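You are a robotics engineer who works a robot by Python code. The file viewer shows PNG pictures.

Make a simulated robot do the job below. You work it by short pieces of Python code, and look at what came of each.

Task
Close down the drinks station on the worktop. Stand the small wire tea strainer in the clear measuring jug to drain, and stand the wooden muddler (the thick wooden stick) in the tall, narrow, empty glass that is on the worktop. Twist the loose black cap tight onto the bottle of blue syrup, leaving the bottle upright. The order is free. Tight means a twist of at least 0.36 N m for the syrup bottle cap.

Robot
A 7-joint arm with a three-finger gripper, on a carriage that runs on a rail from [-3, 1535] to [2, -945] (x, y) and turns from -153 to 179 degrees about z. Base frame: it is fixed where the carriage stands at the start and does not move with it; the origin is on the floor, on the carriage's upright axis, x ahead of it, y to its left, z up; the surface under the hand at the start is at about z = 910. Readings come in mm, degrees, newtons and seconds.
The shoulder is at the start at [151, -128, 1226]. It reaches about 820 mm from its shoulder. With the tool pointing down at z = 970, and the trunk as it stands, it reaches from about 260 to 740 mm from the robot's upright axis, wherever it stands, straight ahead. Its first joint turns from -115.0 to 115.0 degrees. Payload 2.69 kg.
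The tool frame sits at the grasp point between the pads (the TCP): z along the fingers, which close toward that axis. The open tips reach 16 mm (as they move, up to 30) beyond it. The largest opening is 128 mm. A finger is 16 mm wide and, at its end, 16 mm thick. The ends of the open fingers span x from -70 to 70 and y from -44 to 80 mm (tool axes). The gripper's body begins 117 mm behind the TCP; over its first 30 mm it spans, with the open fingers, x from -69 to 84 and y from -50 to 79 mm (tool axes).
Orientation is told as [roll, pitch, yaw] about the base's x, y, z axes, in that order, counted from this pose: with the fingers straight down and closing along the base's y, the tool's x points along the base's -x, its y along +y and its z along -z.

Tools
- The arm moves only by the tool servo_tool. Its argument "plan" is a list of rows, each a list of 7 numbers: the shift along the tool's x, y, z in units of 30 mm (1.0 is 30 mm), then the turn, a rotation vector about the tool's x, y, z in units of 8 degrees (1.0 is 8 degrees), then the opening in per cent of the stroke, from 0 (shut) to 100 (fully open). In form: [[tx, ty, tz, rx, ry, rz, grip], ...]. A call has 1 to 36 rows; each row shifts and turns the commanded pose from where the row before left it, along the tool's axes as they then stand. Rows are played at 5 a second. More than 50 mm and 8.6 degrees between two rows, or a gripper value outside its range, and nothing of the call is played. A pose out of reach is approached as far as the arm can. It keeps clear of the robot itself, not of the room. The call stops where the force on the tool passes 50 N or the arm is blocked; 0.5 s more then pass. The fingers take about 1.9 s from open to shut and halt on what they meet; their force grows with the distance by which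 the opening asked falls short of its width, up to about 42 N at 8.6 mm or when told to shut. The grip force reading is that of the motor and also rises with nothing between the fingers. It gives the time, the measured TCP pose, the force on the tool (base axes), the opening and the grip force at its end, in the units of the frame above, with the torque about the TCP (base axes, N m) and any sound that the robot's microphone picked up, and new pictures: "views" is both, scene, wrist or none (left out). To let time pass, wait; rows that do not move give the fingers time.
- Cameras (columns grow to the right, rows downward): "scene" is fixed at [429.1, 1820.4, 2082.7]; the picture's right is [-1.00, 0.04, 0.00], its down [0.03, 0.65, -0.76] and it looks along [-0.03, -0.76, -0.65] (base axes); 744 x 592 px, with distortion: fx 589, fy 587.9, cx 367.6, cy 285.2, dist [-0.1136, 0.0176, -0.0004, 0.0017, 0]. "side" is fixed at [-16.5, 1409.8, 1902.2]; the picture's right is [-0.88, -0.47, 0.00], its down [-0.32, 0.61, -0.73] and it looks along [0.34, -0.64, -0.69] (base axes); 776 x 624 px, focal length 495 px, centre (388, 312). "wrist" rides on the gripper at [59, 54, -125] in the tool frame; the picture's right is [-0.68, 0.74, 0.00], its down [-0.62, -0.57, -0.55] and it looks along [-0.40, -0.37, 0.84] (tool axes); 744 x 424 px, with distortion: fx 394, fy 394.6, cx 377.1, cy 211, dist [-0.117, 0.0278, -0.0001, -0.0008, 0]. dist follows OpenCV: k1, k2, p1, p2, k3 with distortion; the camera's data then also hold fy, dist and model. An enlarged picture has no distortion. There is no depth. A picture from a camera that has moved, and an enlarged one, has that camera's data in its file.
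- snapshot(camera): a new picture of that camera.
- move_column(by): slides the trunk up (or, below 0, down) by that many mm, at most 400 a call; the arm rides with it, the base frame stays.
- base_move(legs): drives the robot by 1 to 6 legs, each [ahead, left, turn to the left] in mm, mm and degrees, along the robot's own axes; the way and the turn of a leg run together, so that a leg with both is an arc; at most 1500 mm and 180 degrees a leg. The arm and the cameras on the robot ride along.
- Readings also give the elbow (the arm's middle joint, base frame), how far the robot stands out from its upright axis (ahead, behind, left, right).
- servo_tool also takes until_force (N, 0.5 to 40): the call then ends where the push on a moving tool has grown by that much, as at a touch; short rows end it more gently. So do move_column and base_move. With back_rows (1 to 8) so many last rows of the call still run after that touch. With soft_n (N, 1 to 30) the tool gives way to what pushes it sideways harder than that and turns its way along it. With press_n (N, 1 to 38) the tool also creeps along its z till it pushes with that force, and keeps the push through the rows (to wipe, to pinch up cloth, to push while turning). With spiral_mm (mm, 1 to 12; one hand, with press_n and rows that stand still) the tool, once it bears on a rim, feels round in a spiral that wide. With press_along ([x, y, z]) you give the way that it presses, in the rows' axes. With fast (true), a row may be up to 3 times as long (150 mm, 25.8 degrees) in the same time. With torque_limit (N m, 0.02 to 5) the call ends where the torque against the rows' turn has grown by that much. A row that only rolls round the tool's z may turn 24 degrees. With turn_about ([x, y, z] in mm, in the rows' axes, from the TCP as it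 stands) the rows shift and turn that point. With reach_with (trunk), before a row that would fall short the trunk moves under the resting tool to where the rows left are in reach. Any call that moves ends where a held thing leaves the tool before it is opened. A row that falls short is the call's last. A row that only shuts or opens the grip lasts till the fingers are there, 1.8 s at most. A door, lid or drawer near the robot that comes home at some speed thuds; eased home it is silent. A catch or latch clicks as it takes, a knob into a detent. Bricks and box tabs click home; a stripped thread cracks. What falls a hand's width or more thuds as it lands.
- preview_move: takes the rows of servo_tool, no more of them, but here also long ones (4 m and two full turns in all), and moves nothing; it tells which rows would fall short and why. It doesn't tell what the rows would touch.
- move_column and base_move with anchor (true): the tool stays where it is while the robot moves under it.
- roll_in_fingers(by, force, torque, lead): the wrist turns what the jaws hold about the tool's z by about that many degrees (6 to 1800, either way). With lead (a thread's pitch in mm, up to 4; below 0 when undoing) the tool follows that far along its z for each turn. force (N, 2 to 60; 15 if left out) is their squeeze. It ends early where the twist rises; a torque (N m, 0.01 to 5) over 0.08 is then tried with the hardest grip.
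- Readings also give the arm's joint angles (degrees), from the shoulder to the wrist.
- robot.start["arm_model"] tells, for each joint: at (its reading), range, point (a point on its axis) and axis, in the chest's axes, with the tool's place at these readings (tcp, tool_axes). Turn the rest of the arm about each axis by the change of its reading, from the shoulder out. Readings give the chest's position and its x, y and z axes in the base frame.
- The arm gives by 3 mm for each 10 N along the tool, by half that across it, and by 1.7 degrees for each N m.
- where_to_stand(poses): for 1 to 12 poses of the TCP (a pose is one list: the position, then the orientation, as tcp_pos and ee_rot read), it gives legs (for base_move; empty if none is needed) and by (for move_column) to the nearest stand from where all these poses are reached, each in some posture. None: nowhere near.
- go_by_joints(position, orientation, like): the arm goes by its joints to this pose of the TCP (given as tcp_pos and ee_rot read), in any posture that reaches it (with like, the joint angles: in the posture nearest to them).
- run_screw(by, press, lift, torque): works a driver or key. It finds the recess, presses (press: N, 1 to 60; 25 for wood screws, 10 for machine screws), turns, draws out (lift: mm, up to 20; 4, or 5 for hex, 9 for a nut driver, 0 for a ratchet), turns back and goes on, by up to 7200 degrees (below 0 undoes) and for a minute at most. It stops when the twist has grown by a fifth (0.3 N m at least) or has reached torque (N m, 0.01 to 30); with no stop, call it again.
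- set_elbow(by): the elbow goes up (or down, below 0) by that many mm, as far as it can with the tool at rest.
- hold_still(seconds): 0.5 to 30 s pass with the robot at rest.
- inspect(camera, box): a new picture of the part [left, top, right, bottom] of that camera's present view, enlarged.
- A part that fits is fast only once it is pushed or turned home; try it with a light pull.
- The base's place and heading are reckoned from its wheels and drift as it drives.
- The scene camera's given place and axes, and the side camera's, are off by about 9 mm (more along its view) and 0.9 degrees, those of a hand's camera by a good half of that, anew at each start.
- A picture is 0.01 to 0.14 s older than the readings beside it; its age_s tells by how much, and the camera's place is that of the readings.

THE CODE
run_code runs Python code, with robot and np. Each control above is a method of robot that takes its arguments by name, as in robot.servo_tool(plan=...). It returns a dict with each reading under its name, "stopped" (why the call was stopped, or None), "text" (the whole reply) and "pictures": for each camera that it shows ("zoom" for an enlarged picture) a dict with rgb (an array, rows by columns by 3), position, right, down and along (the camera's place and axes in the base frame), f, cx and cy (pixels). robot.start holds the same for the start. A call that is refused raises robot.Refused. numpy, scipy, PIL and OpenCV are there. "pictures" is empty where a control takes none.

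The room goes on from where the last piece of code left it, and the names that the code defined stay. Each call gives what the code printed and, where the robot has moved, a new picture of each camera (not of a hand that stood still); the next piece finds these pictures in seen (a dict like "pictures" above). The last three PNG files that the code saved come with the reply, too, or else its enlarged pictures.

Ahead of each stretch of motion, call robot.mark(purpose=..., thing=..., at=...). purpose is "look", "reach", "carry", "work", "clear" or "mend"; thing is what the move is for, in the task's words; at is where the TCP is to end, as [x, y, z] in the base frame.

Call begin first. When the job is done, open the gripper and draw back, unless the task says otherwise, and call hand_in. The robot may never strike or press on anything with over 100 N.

Request:
begin()

```text
The code runs in /workdir/runs/start0.
t: 0.0
tcp_pos: [322.5, -280.7, 1338.9]
ee_rot: [0.1, 0.1, 0.0]
ft_force: [0.1, 0.5, -0.4]
ft_torque: [0.0, -0.05, 0.02]
gripper_width: 127.9
grasp_force: 0.0
joint angles: [54.7, -13.1, -5.1, 82.9, -45.7, 128.0, -87.3]
elbow: [156.7, -132.8, 1531.0]
trunk travel left (down, up): [-863.0, 127.0]
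robot x, y, heading: [-3.1, -0.6, 0.0]
stands out: [403.0, 219.0, 1745.0, 1156.0]
chest position: [0.1, 0.3, 1246.8]
chest axes: [[1.0, 0.0, 0.0], [0.0, 1.0, 0.0], [0.0, 0.0, 1.0]]
at 0 s; pictures: scene, wrist, side
```

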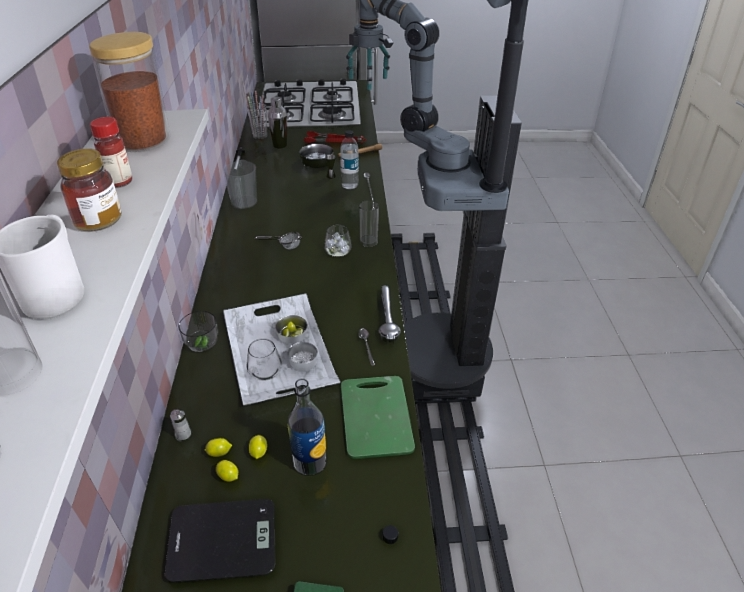

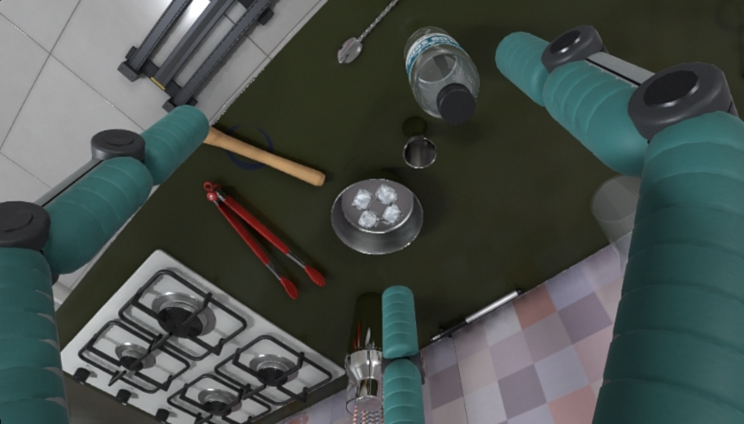

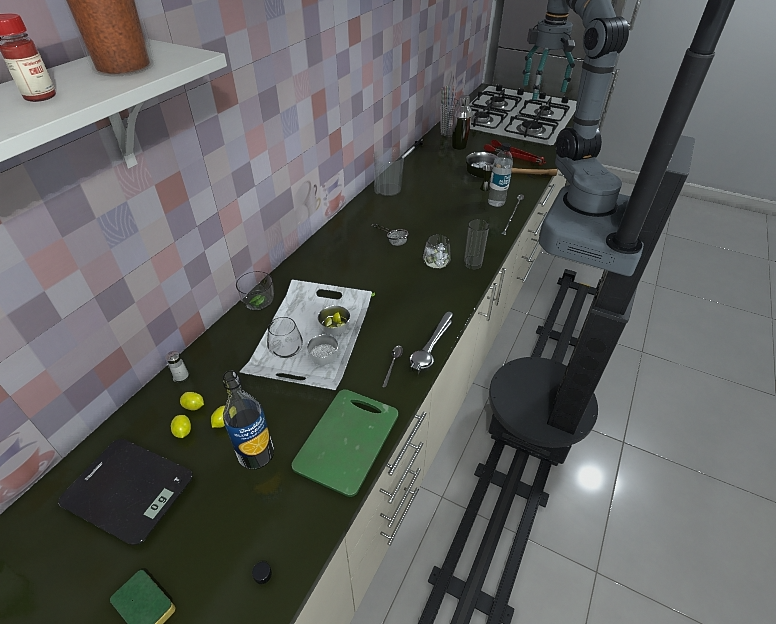

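```python
import json
s=robot.start
for k,v in s.items():
    if k!='pictures': print(k, v)
for c,p in s['pictures'].items():
    print(c,{k:(v if k!='rgb' else v.shape) for k,v in p.items()})
```

```text
stopped None
text t: 0.0
tcp_pos: [322.5, -280.7, 1338.9]
ee_rot: [0.1, 0.1, 0.0]
ft_force: [0.1, 0.5, -0.4]
ft_torque: [0.0, -0.05, 0.02]
gripper_width: 127.9
grasp_force: 0.0
joint angles: [54.7, -13.1, -5.1, 82.9, -45.7, 128.0, -87.3]
elbow: [156.7, -132.8, 1531.0]
trunk travel left (down, up): [-863.0, 127.0]
robot x, y, heading: [-3.1, -0.6, 0.0]
stands out: [403.0, 219.0, 1745.0, 1156.0]
chest position: [0.1, 0.3, 1246.8]
chest axes: [[1.0, 0.0, 0.0], [0.0, 1.0, 0.0], [0.0, 0.0, 1.0]]
t 0.0
tcp_pos [322.5, -280.7, 1338.9]
ee_rot [0.1, 0.1, 0.0]
ft_force [0.1, 0.5, -0.4]
ft_torque [0.0, -0.05, 0.02]
gripper_width 127.9
grasp_force 0.0
joint angles [54.7, -13.1, -5.1, 82.9, -45.7, 128.0, -87.3]
elbow [156.7, -132.8, 1531.0]
trunk travel left (down, up) [-863.0, 127.0]
robot x, y, heading [-3.1, -0.6, 0.0]
stands out [403.0, 219.0, 1745.0, 1156.0]
chest position [0.1, 0.3, 1246.8]
chest axes [[1.0, 0.0, 0.0], [0.0, 1.0, 0.0], [0.0, 0.0, 1.0]]
arm_model {'at': [54.73, -13.12, -5.14, 82.93, -45.7, 127.99, -87.32], 'range': [[-112.0, 112.0], [-135.0, 135.0], [-18.0, 155.0], [2.0, 147.0], [-164.0, 164.0], [-164.0, 164.0], [-172.0, 172.0]], 'point': [[60.0, 0.0, -100.0], [150.7, -128.2, -20.0], [150.7, -128.2, 0.0], [157.5, -134.3, 289.2], [206.5, -177.8, 339.3], [322.3, -280.7, 372.8], [322.3, -280.7, 302.8]], 'axis': [[0.0, 0.0, -1.0], [0.0, 0.0, -1.0], [0.6641, 0.7476, 0.0], [0.6641, 0.7476, 0.0], [0.7307, -0.6491, 0.2116], [0.8652, 0.0404, -0.4998], [0.0004, 0.0, -1.0]], 'slides': [False, False, False, False, False, False, False], 'tcp': [322.4, -280.7, 92.8], 'tool_axes':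 [[-1.0, 0.0002, -0.0004], [0.0002, 1.0, 0.0], [0.0004, 0.0, -1.0]]}
scene {'position': array([ 429.1, 1820.4, 2082.7]), 'right': array([-0.9992,  0.0395,  0.    ]), 'down': array([ 0.0256,  0.6463, -0.7626]), 'along': array([-0.0302, -0.762 , -0.6468]), 'f': 589.0, 'cx': 367.6, 'cy': 285.2, 'fy': 587.9, 'dist': array([-0.1136,  0.0176, -0.0004,  0.0017,  0.    ]), 'model': 'radial', 'age_s': 0.105, 'rgb': (592, 744, 3)}
wrist {'position': array([ 261.9, -225.7, 1463.9]), 'right': array([ 0.6769,  0.7362, -0.0017]), 'down': array([ 0.616 , -0.5651,  0.5489]), 'along': array([ 0.4031, -0.3725, -0.836 ]), 'f': 394.0, 'cx': 377.1, 'cy': 211.0, 'fy': 394.6, 'dist': array([-1.17e-01,  2.78e-02, -1.00e-04, -8.00e-04,  0.00e+00]), 'model': 'radial', 'age_s': 0.025, 'rgb': (424, 744, 3)}
side {'position': array([ -16.5, 1409.8, 1902.2]), 'right': array([-0.8836, -0.4682,  0.    ]), 'down': array([-0.3209,  0.6057, -0.7281]), 'along': array([ 0.3409, -0.6434, -0.6855]), 'f': 495.4, 'cx': 388.0, 'cy': 312.0, 'age_s': 0.099, 'rgb': (624, 776, 3)}
at 0 s; pictures: none, as the robot has not moved
```

```python
from PIL import Image
import cv2
Z={}
def zoom(name,cam,box):
    r=robot.inspect(camera=cam,box=box)
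    p=r['pictures']['zoom']; Z[name]=p
    Image.fromarray(p['rgb']).save(name+'.png')
    print(name,p['rgb'].shape,{k:v for k,v in p.items() if k!='rgb'})
    return p
zoom('a','scene',[200,130,400,290]);
zoom('b','side',[360,130,570,290]);
zoom('c','scene',[250,360,430,560]);
```

```text
a (590, 744, 3) {'position': array([ 429.1, 1820.4, 2082.7]), 'right': array([-0.9992,  0.0395,  0.    ]), 'down': array([ 0.0256,  0.6463, -0.7626]), 'along': array([-0.0302, -0.762 , -0.6468]), 'f': 2130.6, 'cx': 621.8, 'cy': 572.4, 'age_s': 0.105}
b (624, 776, 3) {'position': array([ -16.5, 1409.8, 1902.2]), 'right': array([-0.8836, -0.4682,  0.    ]), 'down': array([-0.3209,  0.6057, -0.7281]), 'along': array([ 0.3409, -0.6434, -0.6855]), 'f': 1830.5, 'cx': 103.5, 'cy': 688.9, 'age_s': 0.099}
c (590, 744, 3) {'position': array([ 429.1, 1820.4, 2082.7]), 'right': array([-0.9992,  0.0395,  0.    ]), 'down': array([ 0.0256,  0.6463, -0.7626]), 'along': array([-0.0302, -0.762 , -0.6468]), 'f': 1662.1, 'cx': 453.4, 'cy': -212.1, 'age_s': 0.105}
at 0 s; pictures: a.png, b.png, c.png
```

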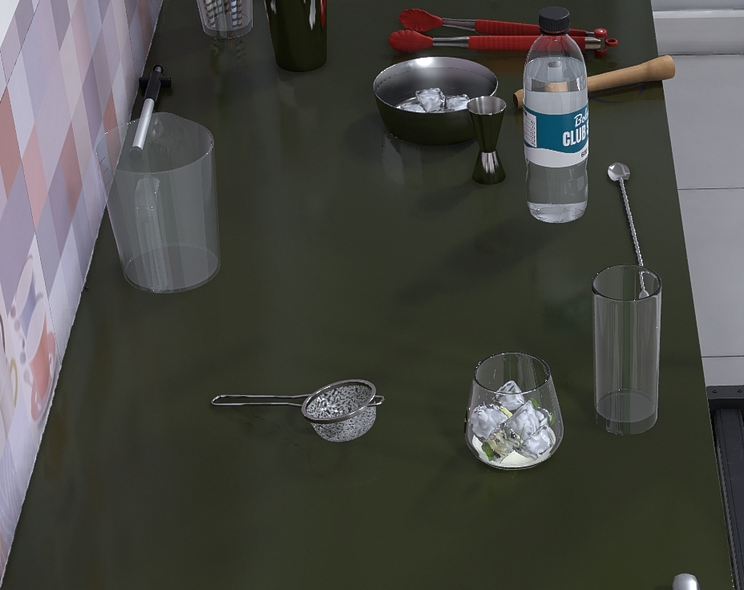

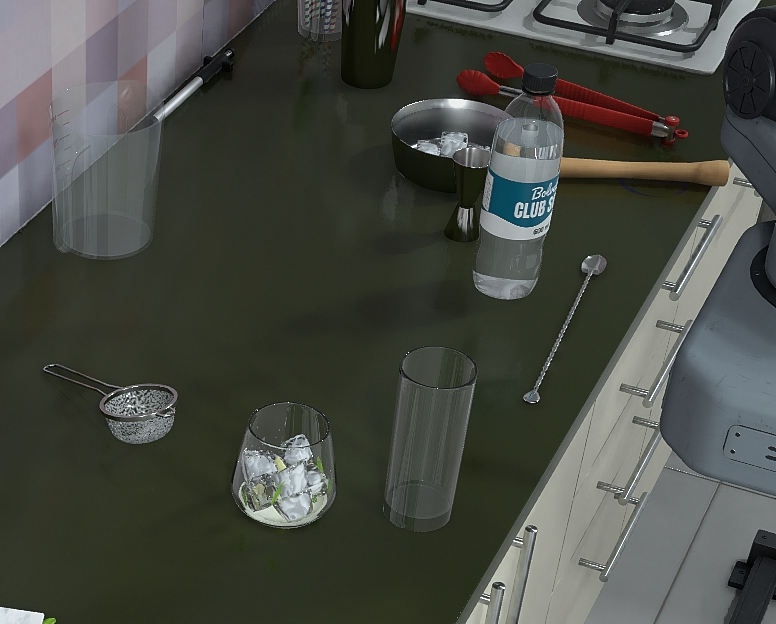

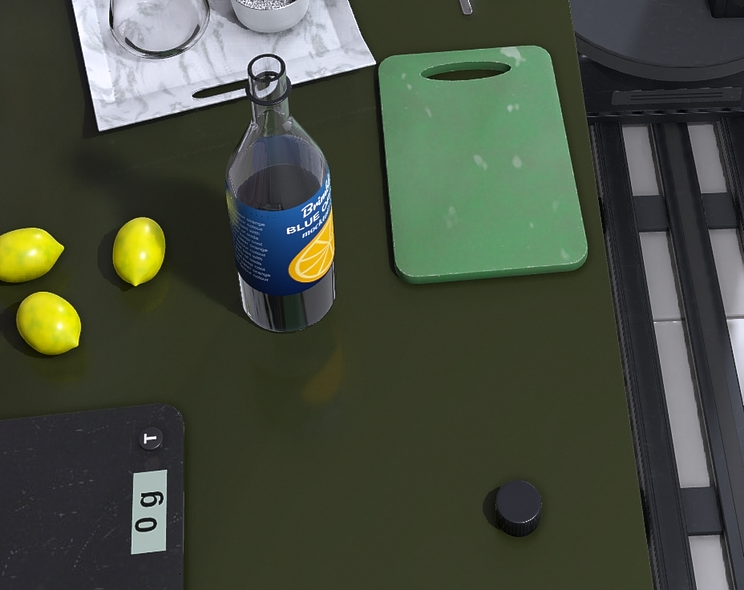

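```python
def ray(p,u,v):
    f=p['f']; fy=p.get('fy',f)
    if 'dist' in p and p['dist'] is not None:
        K=np.array([[f,0,p['cx']],[0,fy,p['cy']],[0,0,1.]])
        xy=cv2.undistortPoints(np.array([[[u,v]]],float),K,np.array(p['dist'],float))[0,0]
    else: xy=[(u-p['cx'])/f,(v-p['cy'])/fy]
    d=np.array(p['along'])+xy[0]*np.array(p['right'])+xy[1]*np.array(p['down'])
    return np.array(p['position'],float), d/np.linalg.norm(d)
def onz(p,u,v,z):
    o,d=ray(p,u,v); return o+d*(z-o[2])/d[2]
def tri(*obs):
    A=np.zeros((3,3));b=np.zeros(3);R=[]
    for p,u,v in obs:
        o,d=ray(p,u,v);M=np.eye(3)-np.outer(d,d);A+=M;b+=M@o;R.append((o,M))
    x=np.linalg.solve(A,b)
    return x.round(1),[round(float(np.linalg.norm(M@(x-o))),1) for o,M in R]
def proj(p,X):
    X=np.atleast_2d(np.array(X,float))-np.array(p['position'])
    z=X@np.array(p['along']);x=X@np.array(p['right'])/z;y=X@np.array(p['down'])/z
    if 'dist' in p and p['dist'] is not None:
        k1,k2,p1,p2,k3=p['dist'];r2=x*x+y*y;s=1+k1*r2+k2*r2*r2+k3*r2**3
        x,y=x*s+2*p1*x*y+p2*(r2+2*x*x),y*s+p1*(r2+2*y*y)+2*p2*x*y
    return np.stack([p['cx']+p['f']*x,p['cy']+p.get('fy',p['f'])*y],1)
np.set_printoptions(suppress=True,precision=2,linewidth=150)
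zoom('a1','scene',[240,205,330,275]);
zoom('b1','side',[355,200,445,270]);
zoom('w1','wrist',[170,80,430,230]);
```

```text
a1 (590, 744, 3) {'position': array([ 429.1, 1820.4, 2082.7]), 'right': array([-1.  ,  0.04,  0.  ]), 'down': array([ 0.03,  0.65, -0.76]), 'along': array([-0.03, -0.76, -0.65]), 'f': 4814.4, 'cx': 1051.7, 'cy': 667.7, 'age_s': 0.105}
b1 (624, 776, 3) {'position': array([ -16.5, 1409.8, 1902.2]), 'right': array([-0.88, -0.47,  0.  ]), 'down': array([-0.32,  0.61, -0.73]), 'along': array([ 0.34, -0.64, -0.69]), 'f': 4271.3, 'cx': 284.5, 'cy': 975.9, 'age_s': 0.099}
w1 (423, 744, 3) {'position': array([ 261.9, -225.7, 1463.9]), 'right': array([ 0.68,  0.74, -0.  ]), 'down': array([ 0.62, -0.57,  0.55]), 'along': array([ 0.4 , -0.37, -0.84]), 'f': 1067.6, 'cx': 592.2, 'cy': 370.2, 'age_s': 0.025}
at 0 s; pictures: a1.png, b1.png, w1.png
```

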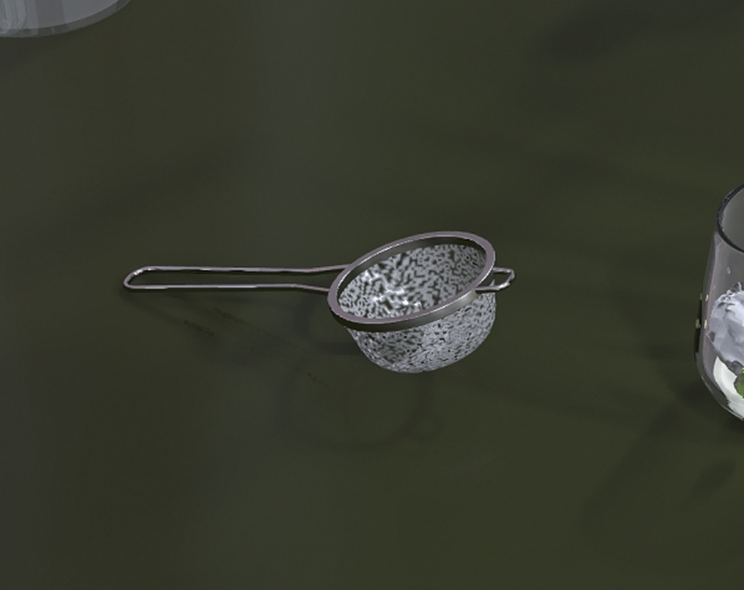

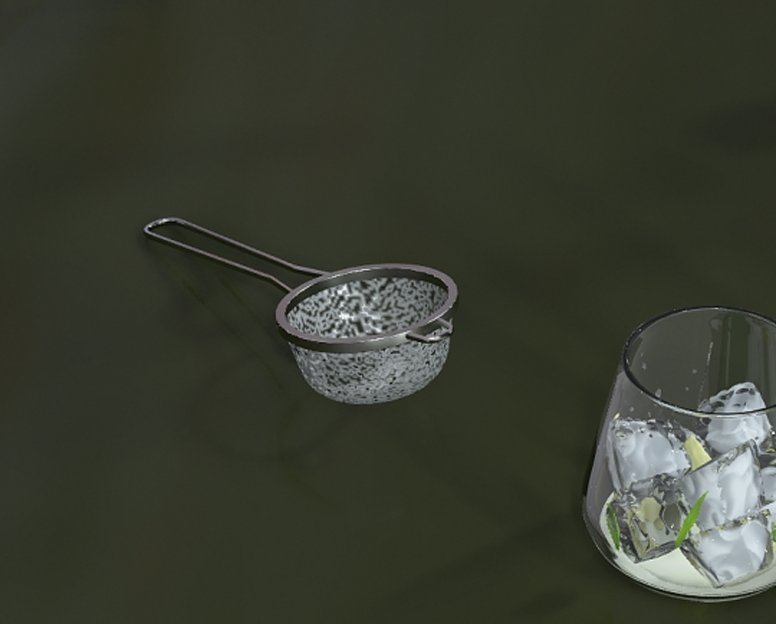

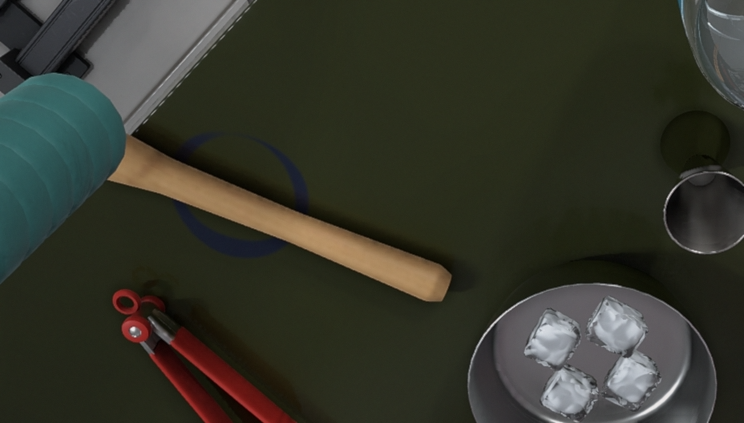

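```python
zoom('a2','scene',[200,145,290,215]);
zoom('b2','side',[350,135,440,205]);
zoom('a3','scene',[310,125,400,195]);
```

```text
a2 (590, 744, 3) {'position': array([ 429.1, 1820.4, 2082.7]), 'right': array([-1.  ,  0.04,  0.  ]), 'down': array([ 0.03,  0.65, -0.76]), 'along': array([-0.03, -0.76, -0.65]), 'f': 4728.9, 'cx': 1369.8, 'cy': 1151.9, 'age_s': 0.105}
b2 (624, 776, 3) {'position': array([ -16.5, 1409.8, 1902.2]), 'right': array([-0.88, -0.47,  0.  ]), 'down': array([-0.32,  0.61, -0.73]), 'along': array([ 0.34, -0.64, -0.69]), 'f': 4271.3, 'cx': 327.6, 'cy': 1536.4, 'age_s': 0.099}
a3 (590, 744, 3) {'position': array([ 429.1, 1820.4, 2082.7]), 'right': array([-1.  ,  0.04,  0.  ]), 'down': array([ 0.03,  0.65, -0.76]), 'along': array([-0.03, -0.76, -0.65]), 'f': 4824.1, 'cx': 476.7, 'cy': 1329.3, 'age_s': 0.105}
at 0 s; pictures: a2.png, b2.png, a3.png
```

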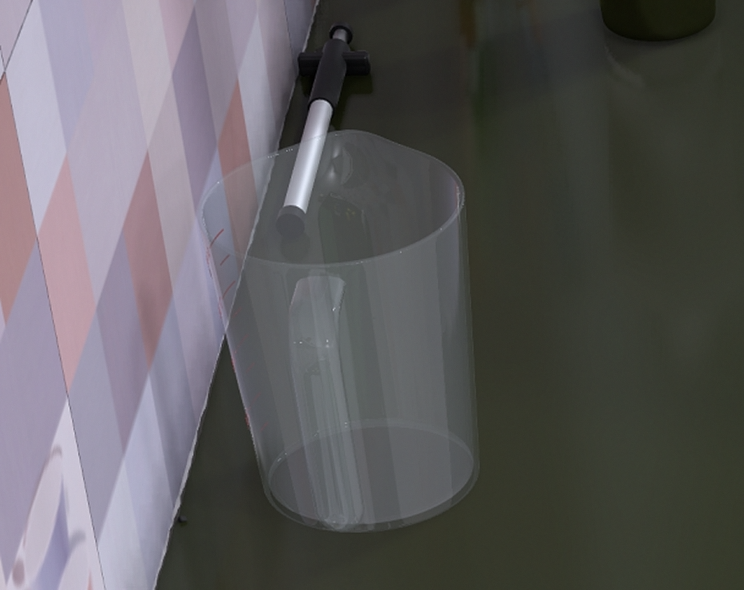

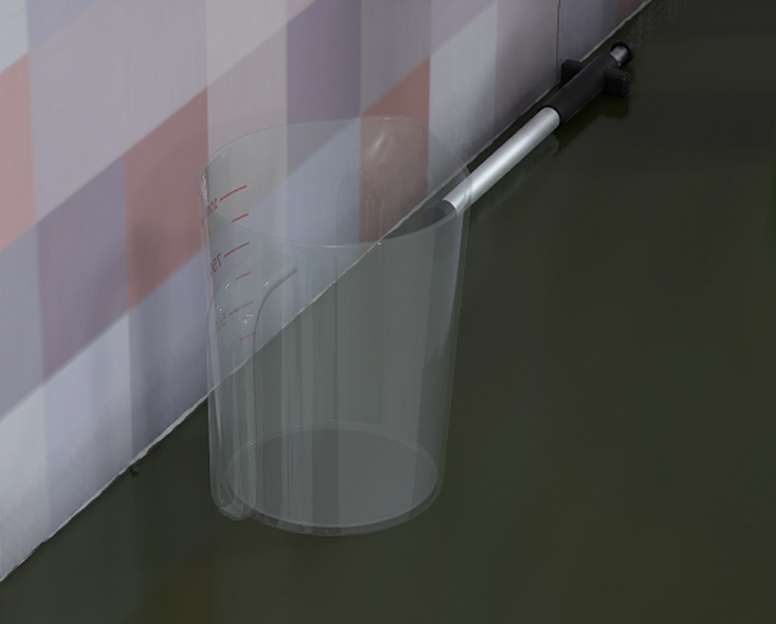

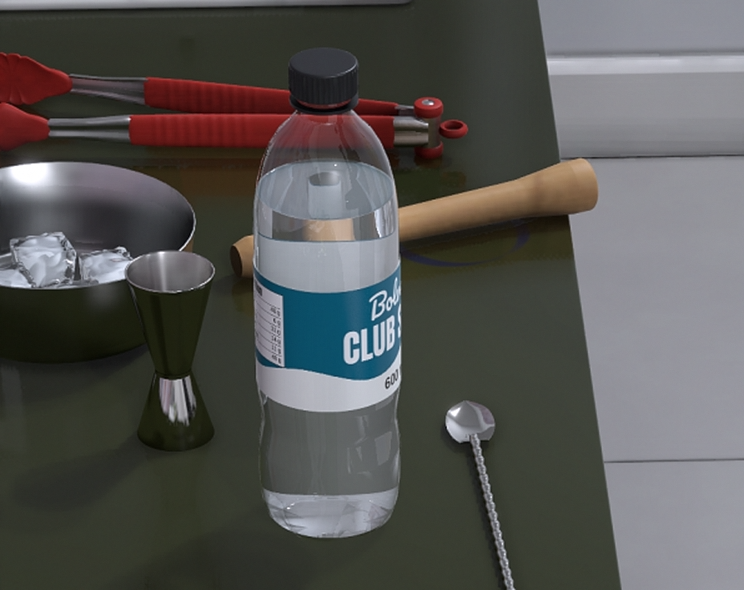

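```python
zoom('b3','side',[480,140,570,212]);
zoom('a4','scene',[320,190,410,262]);
zoom('b4','side',[420,205,510,277]);
```

```text
b3 (624, 776, 3) {'position': array([ -16.5, 1409.8, 1902.2]), 'right': array([-0.88, -0.47,  0.  ]), 'down': array([-0.32,  0.61, -0.73]), 'along': array([ 0.34, -0.64, -0.69]), 'f': 4271.3, 'cx': -793.2, 'cy': 1484.6, 'age_s': 0.099}
a4 (590, 744, 3) {'position': array([ 429.1, 1820.4, 2082.7]), 'right': array([-1.  ,  0.04,  0.  ]), 'down': array([ 0.03,  0.65, -0.76]), 'along': array([-0.03, -0.76, -0.65]), 'f': 4789.7, 'cx': 393.5, 'cy': 778.7, 'age_s': 0.105}
b4 (624, 776, 3) {'position': array([ -16.5, 1409.8, 1902.2]), 'right': array([-0.88, -0.47,  0.  ]), 'down': array([-0.32,  0.61, -0.73]), 'along': array([ 0.34, -0.64, -0.69]), 'f': 4271.3, 'cx': -275.9, 'cy': 924.2, 'age_s': 0.099}
at 0 s; pictures: b3.png, a4.png, b4.png
```

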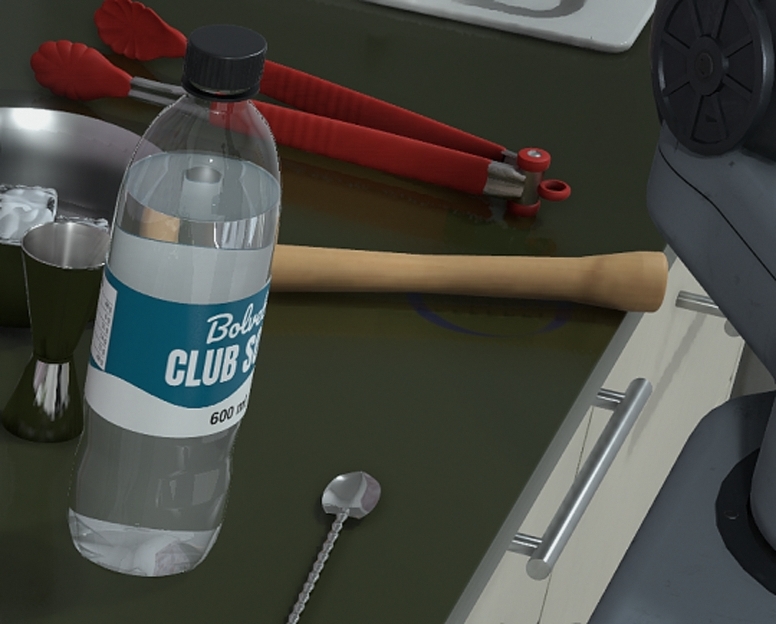

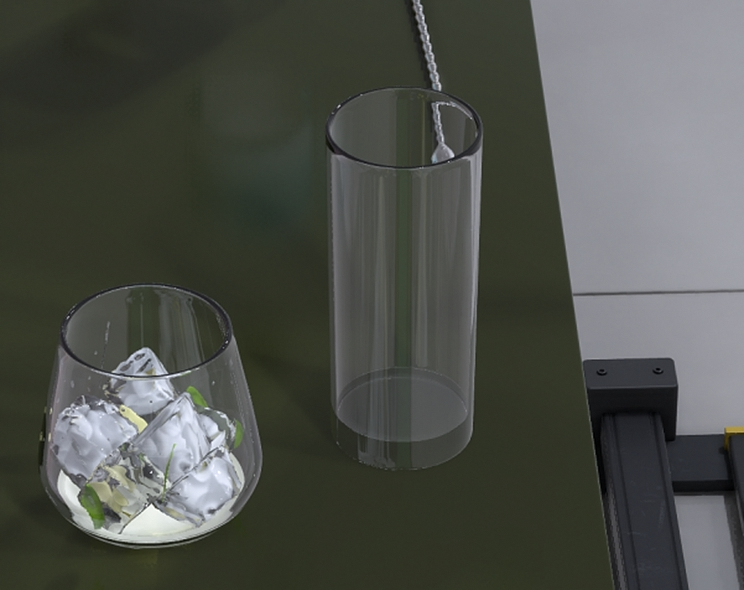

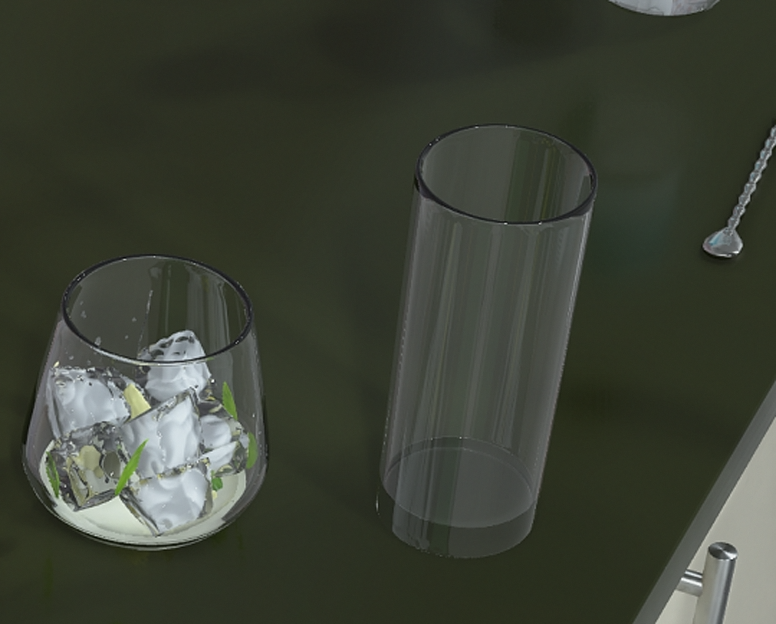

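```python
zoom('a5','scene',[245,370,380,480]);
zoom('b5','side',[180,365,315,475]);
zoom('a6','scene',[350,502,430,566]);
```

```text
a5 (590, 744, 3) {'position': array([ 429.1, 1820.4, 2082.7]), 'right': array([-1.  ,  0.04,  0.  ]), 'down': array([ 0.03,  0.65, -0.76]), 'along': array([-0.03, -0.76, -0.65]), 'f': 3057.1, 'cx': 664.3, 'cy': -442.2, 'age_s': 0.105}
b5 (624, 776, 3) {'position': array([ -16.5, 1409.8, 1902.2]), 'right': array([-0.88, -0.47,  0.  ]), 'down': array([-0.32,  0.61, -0.73]), 'along': array([ 0.34, -0.64, -0.69]), 'f': 2810.1, 'cx': 1185.0, 'cy': -300.7, 'age_s': 0.099}
a6 (590, 744, 3) {'position': array([ 429.1, 1820.4, 2082.7]), 'right': array([-1.  ,  0.04,  0.  ]), 'down': array([ 0.03,  0.65, -0.76]), 'along': array([-0.03, -0.76, -0.65]), 'f': 5063.9, 'cx': 176.3, 'cy': -1898.3, 'age_s': 0.105}
at 0 s; pictures: a5.png, b5.png, a6.png
```

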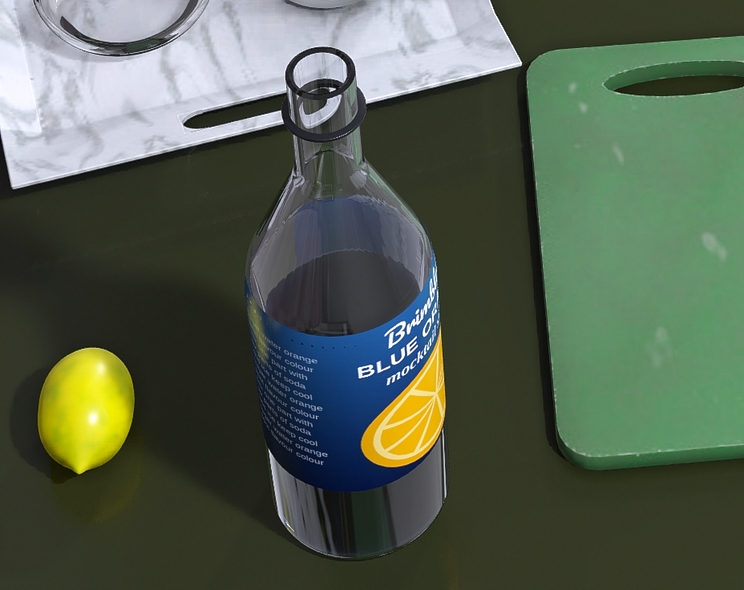

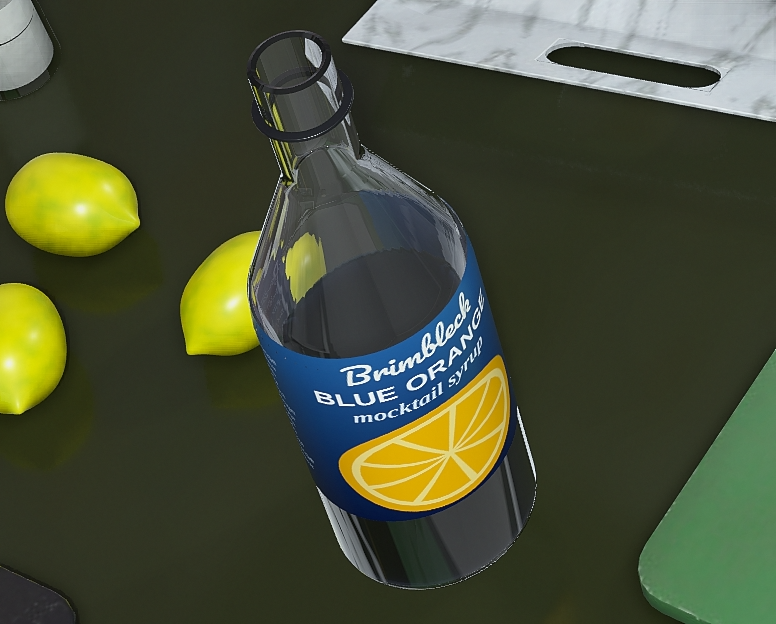

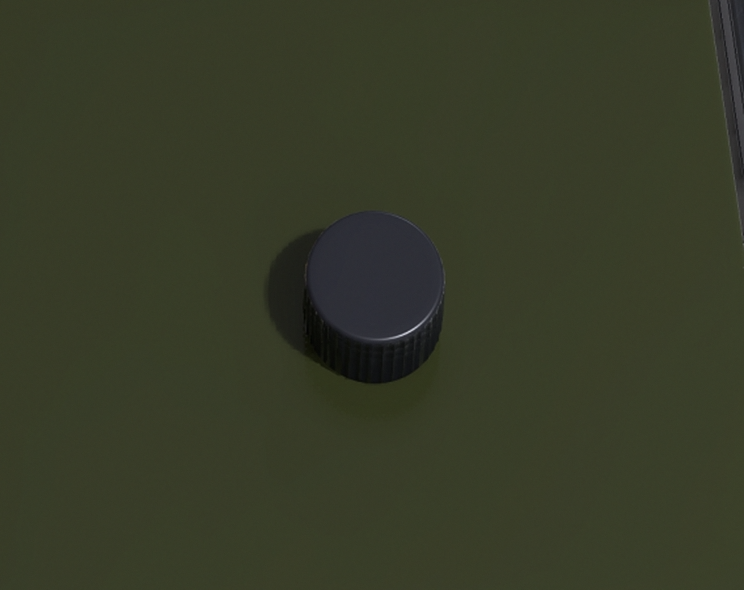

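```python
zoom('b6','side',[222,540,302,604]);
zoom('a7','scene',[320,5,420,85]);
zoom('b7','side',[495,15,605,103]);
print('tip strainer',tri((Z['a1'],125,283),(Z['b1'],150,224)))
print('strainer rim ctr',tri((Z['a1'],411,277),(Z['b1'],367,303)))
print('strainer hook',tri((Z['a1'],513,275),(Z['b1'],443,333)))
print('glass top',tri((Z['a4'],404,128),(Z['b4'],506,174)))
print('glass bottom inner',tri((Z['a4'],403,405),(Z['b4'],459,482)))
print('tumbler top',tri((Z['a4'],146,330),(Z['b4'],158,309)))
print('soda cap',tri((Z['a3'],323,62),(Z['b3'],226,41)),tri((Z['a3'],323,62),(Z['b3'],226,41),(s['pictures']['wrist'],458,106)))
print('jigger',tri((Z['a3'],170,271),(Z['b3'],68,243)),tri((Z['a3'],170,271),(Z['b3'],68,243),(Z['w1'],706,211)))
print('tongs pivot',tri((Z['a3'],428,102),(Z['b3'],535,154)),tri((Z['a3'],428,102),(Z['b3'],535,154),(Z['w1'],135,331)))
print('bottle top',tri((Z['a5'],320.5,72),(Z['b5'],290,62)))
print('jug top',tri((Z['a2'],334,203),(Z['b2'],335,182)))
print('jug bot',tri((Z['a2'],371,472),(Z['b2'],333,476)))
print('tray corner',tri((Z['a5'],521,66),(Z['b5'],900,140)))
print('tray corner',tri((Z['a5'],12,188),(Z['b5'],343,41)))
print('lemon tip',tri((Z['a5'],79,472),(Z['b5'],187,353)))
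```

```text
b6 (624, 776, 3) {'position': array([ -16.5, 1409.8, 1902.2]), 'right': array([-0.88, -0.47,  0.  ]), 'down': array([-0.32,  0.61, -0.73]), 'along': array([ 0.34, -0.64, -0.69]), 'f': 4805.2, 'cx': 1610.2, 'cy': -2210.0, 'age_s': 0.099}
a7 (590, 744, 3) {'position': array([ 429.1, 1820.4, 2082.7]), 'right': array([-1.  ,  0.04,  0.  ]), 'down': array([ 0.03,  0.65, -0.76]), 'along': array([-0.03, -0.76, -0.65]), 'f': 4076.1, 'cx': 356.7, 'cy': 1995.9, 'age_s': 0.105}
b7 (624, 776, 3) {'position': array([ -16.5, 1409.8, 1902.2]), 'right': array([-0.88, -0.47,  0.  ]), 'down': array([-0.32,  0.61, -0.73]), 'along': array([ 0.34, -0.64, -0.69]), 'f': 3494.7, 'cx': -754.8, 'cy': 2096.8, 'age_s': 0.099}
tip strainer (array([773.5,  52.2, 847. ]), [21.0, 21.0])
strainer rim ctr (array([640.7, 103.9, 881.4]), [19.3, 19.3])
strainer hook (array([594.6, 126.7, 896.4]), [18.4, 18.4])
glass top (array([357.7,  87.4, 997.1]), [18.8, 18.8])
glass bottom inner (array([358.9,  82.5, 849.2]), [18.8, 18.8])
tumbler top (array([469.6, 142.8, 934.2]), [18.2, 18.2])
soda cap (array([ 415.8, -312.9, 1087.8]), [23.4, 23.4]) (array([ 404.8, -252.1, 1114.2]), [24.6, 25.3, 8.5])
jigger (array([ 495.8, -404. ,  933.8]), [24.8, 24.8]) (array([ 482.2, -344. ,  962.3]), [25.3, 27.3, 10.4])
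tongs pivot (array([ 353.4, -741. ,  862.4]), [28.0, 28.0]) (array([ 340.1, -675.7,  891.8]), [31.1, 29.0, 17.7])
bottle top (array([ 537. , 1017.4, 1149.6]), [9.1, 9.1])
jug top (array([ 838.1, -198.7, 1001.6]), [23.0, 23.0])
jug bot (array([ 844. , -209.5,  846.4]), [22.7, 22.7])
tray corner (array([466.3, 776.6, 870.2]), [12.2, 12.2])
tray corner (array([714. , 861.6, 891.2]), [12.1, 12.1])
lemon tip (array([ 665.5, 1019.8,  884.9]), [10.6, 10.6])
at 0 s; pictures: b6.png, a7.png, b7.png
```

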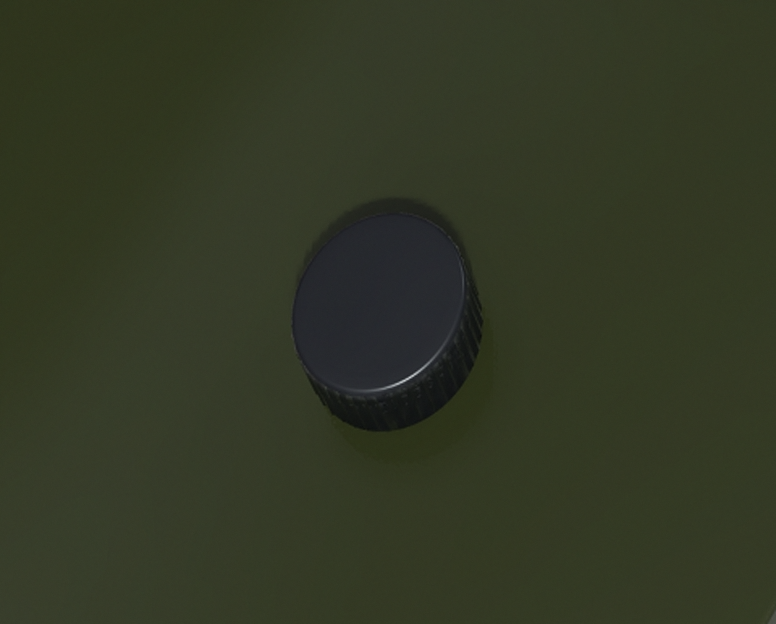

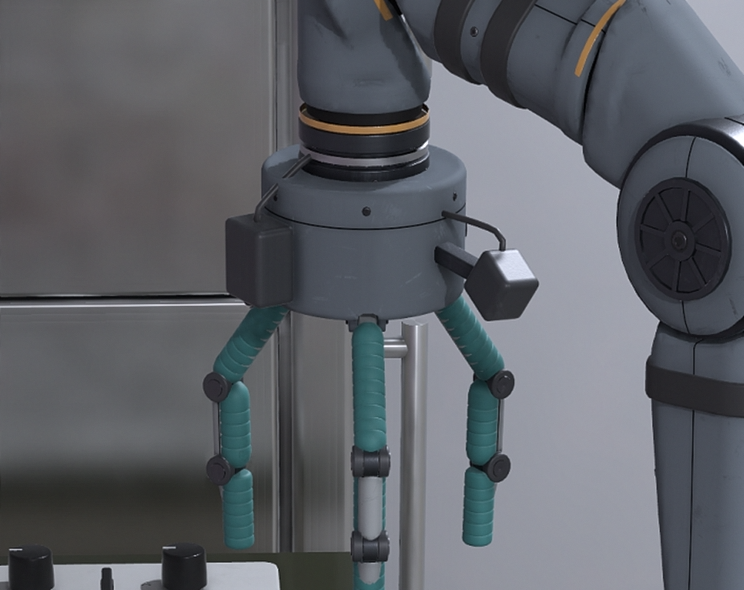

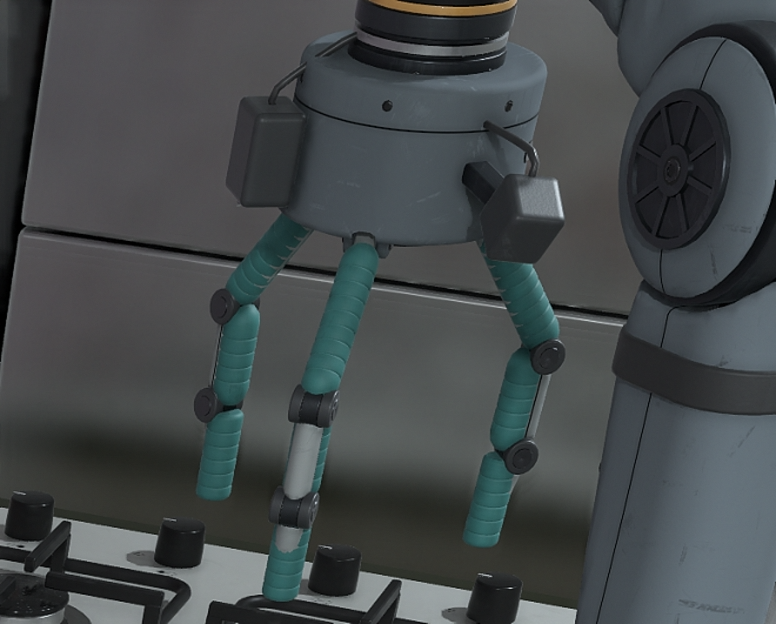

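```python
def zoom(name,cam,box,save=True):
    r=robot.inspect(camera=cam,box=[int(round(b)) for b in box])
    p=r['pictures']['zoom']; p['cam']=cam; Z[name]=p
    p['state']=dict(ST)
    if save: Image.fromarray(p['rgb']).save(name+'.png')
    return p
ST={k:v for k,v in s.items() if k not in('pictures','text','arm_model')}
for k,p in Z.items():
    p['cam']={'a':'scene','b':'side','c':'scene','w':'wrist'}[k[0]]; p['state']=dict(ST)
for c in s['pictures']:
    p=dict(s['pictures'][c]); p['cam']=c; p['state']=dict(ST); Z[c+'0']=p
zoom('a8','scene',[250,55,400,175]);
zoom('b8','side',[440,65,590,185]);
zoom('w2','wrist',[50,220,410,424]);
```

```text
at 0 s; pictures: a8.png, b8.png, w2.png
```

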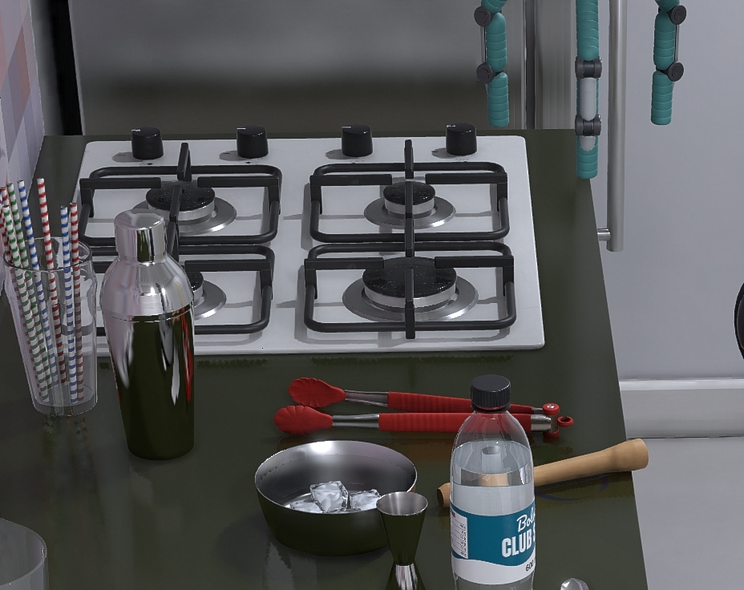

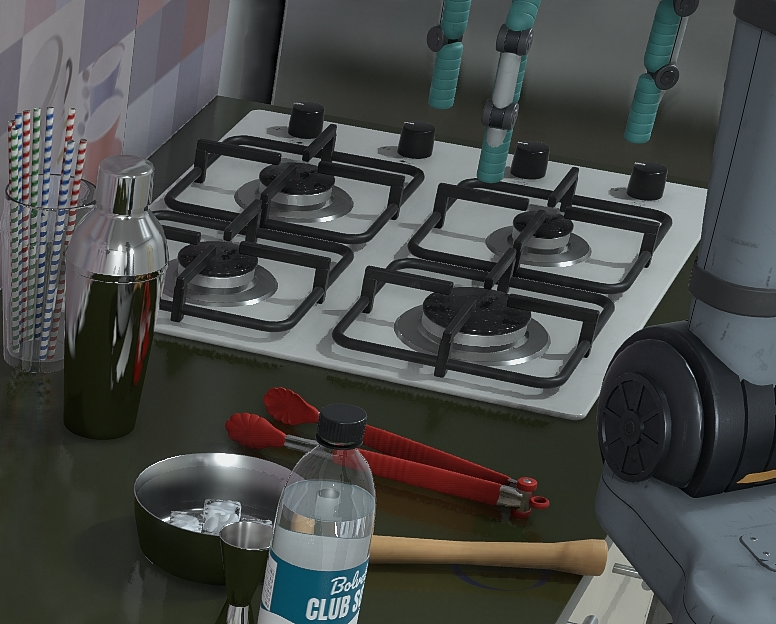

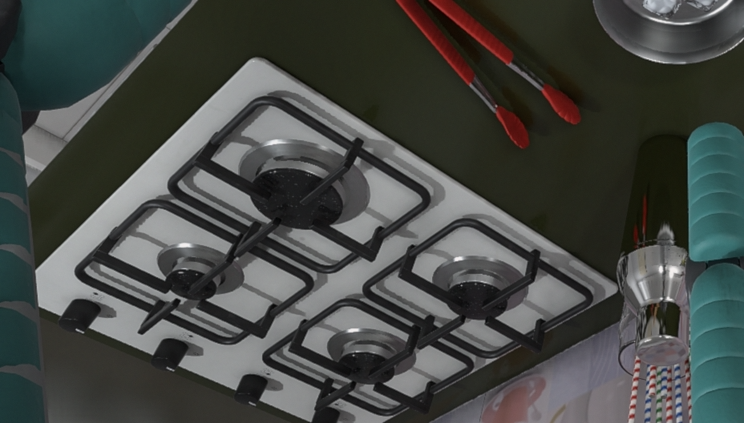

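```python
zoom('a9','scene',[155,470,305,590]);
zoom('b9','side',[50,425,200,545]);
zoom('w3','wrist',[300,0,560,148]);
```

```text
at 0 s; pictures: a9.png, b9.png, w3.png
```

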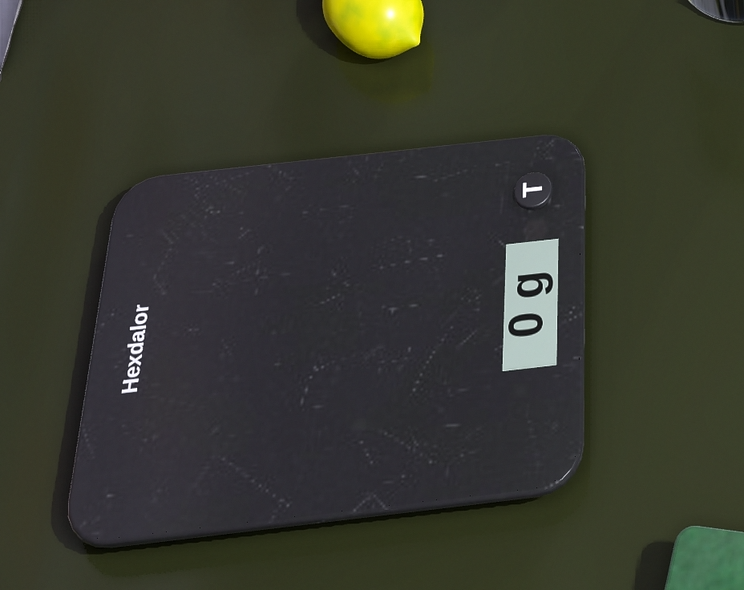

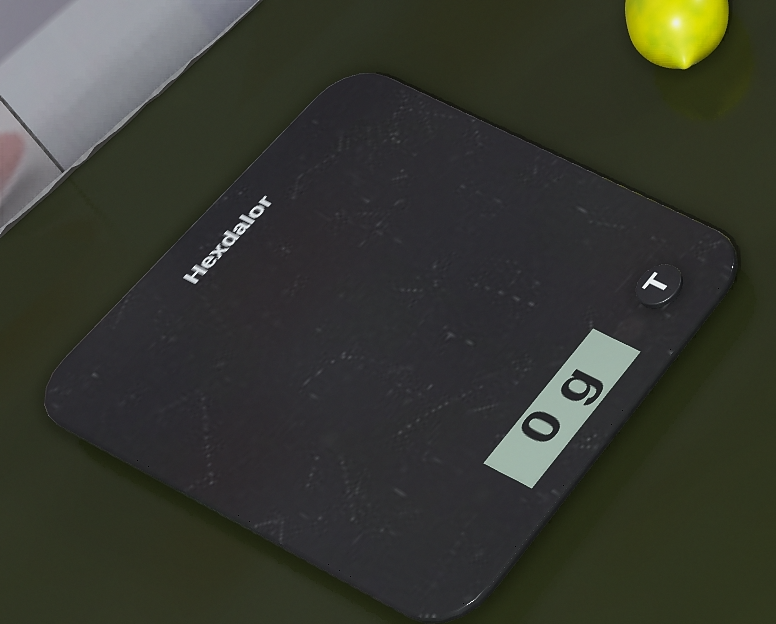

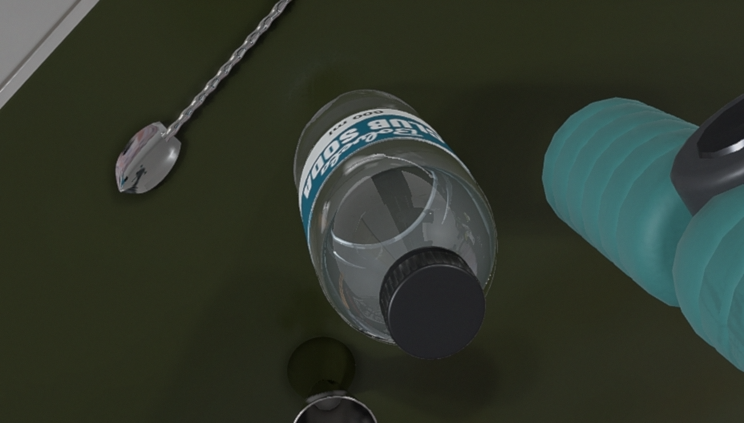

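```python
zoom('a10','scene',[390,210,710,465]);
zoom('b10','side',[456,240,776,497]);
zoom('w4','wrist',[0,0,330,188]);
```

```text
at 0 s; pictures: a10.png, b10.png, w4.png
```

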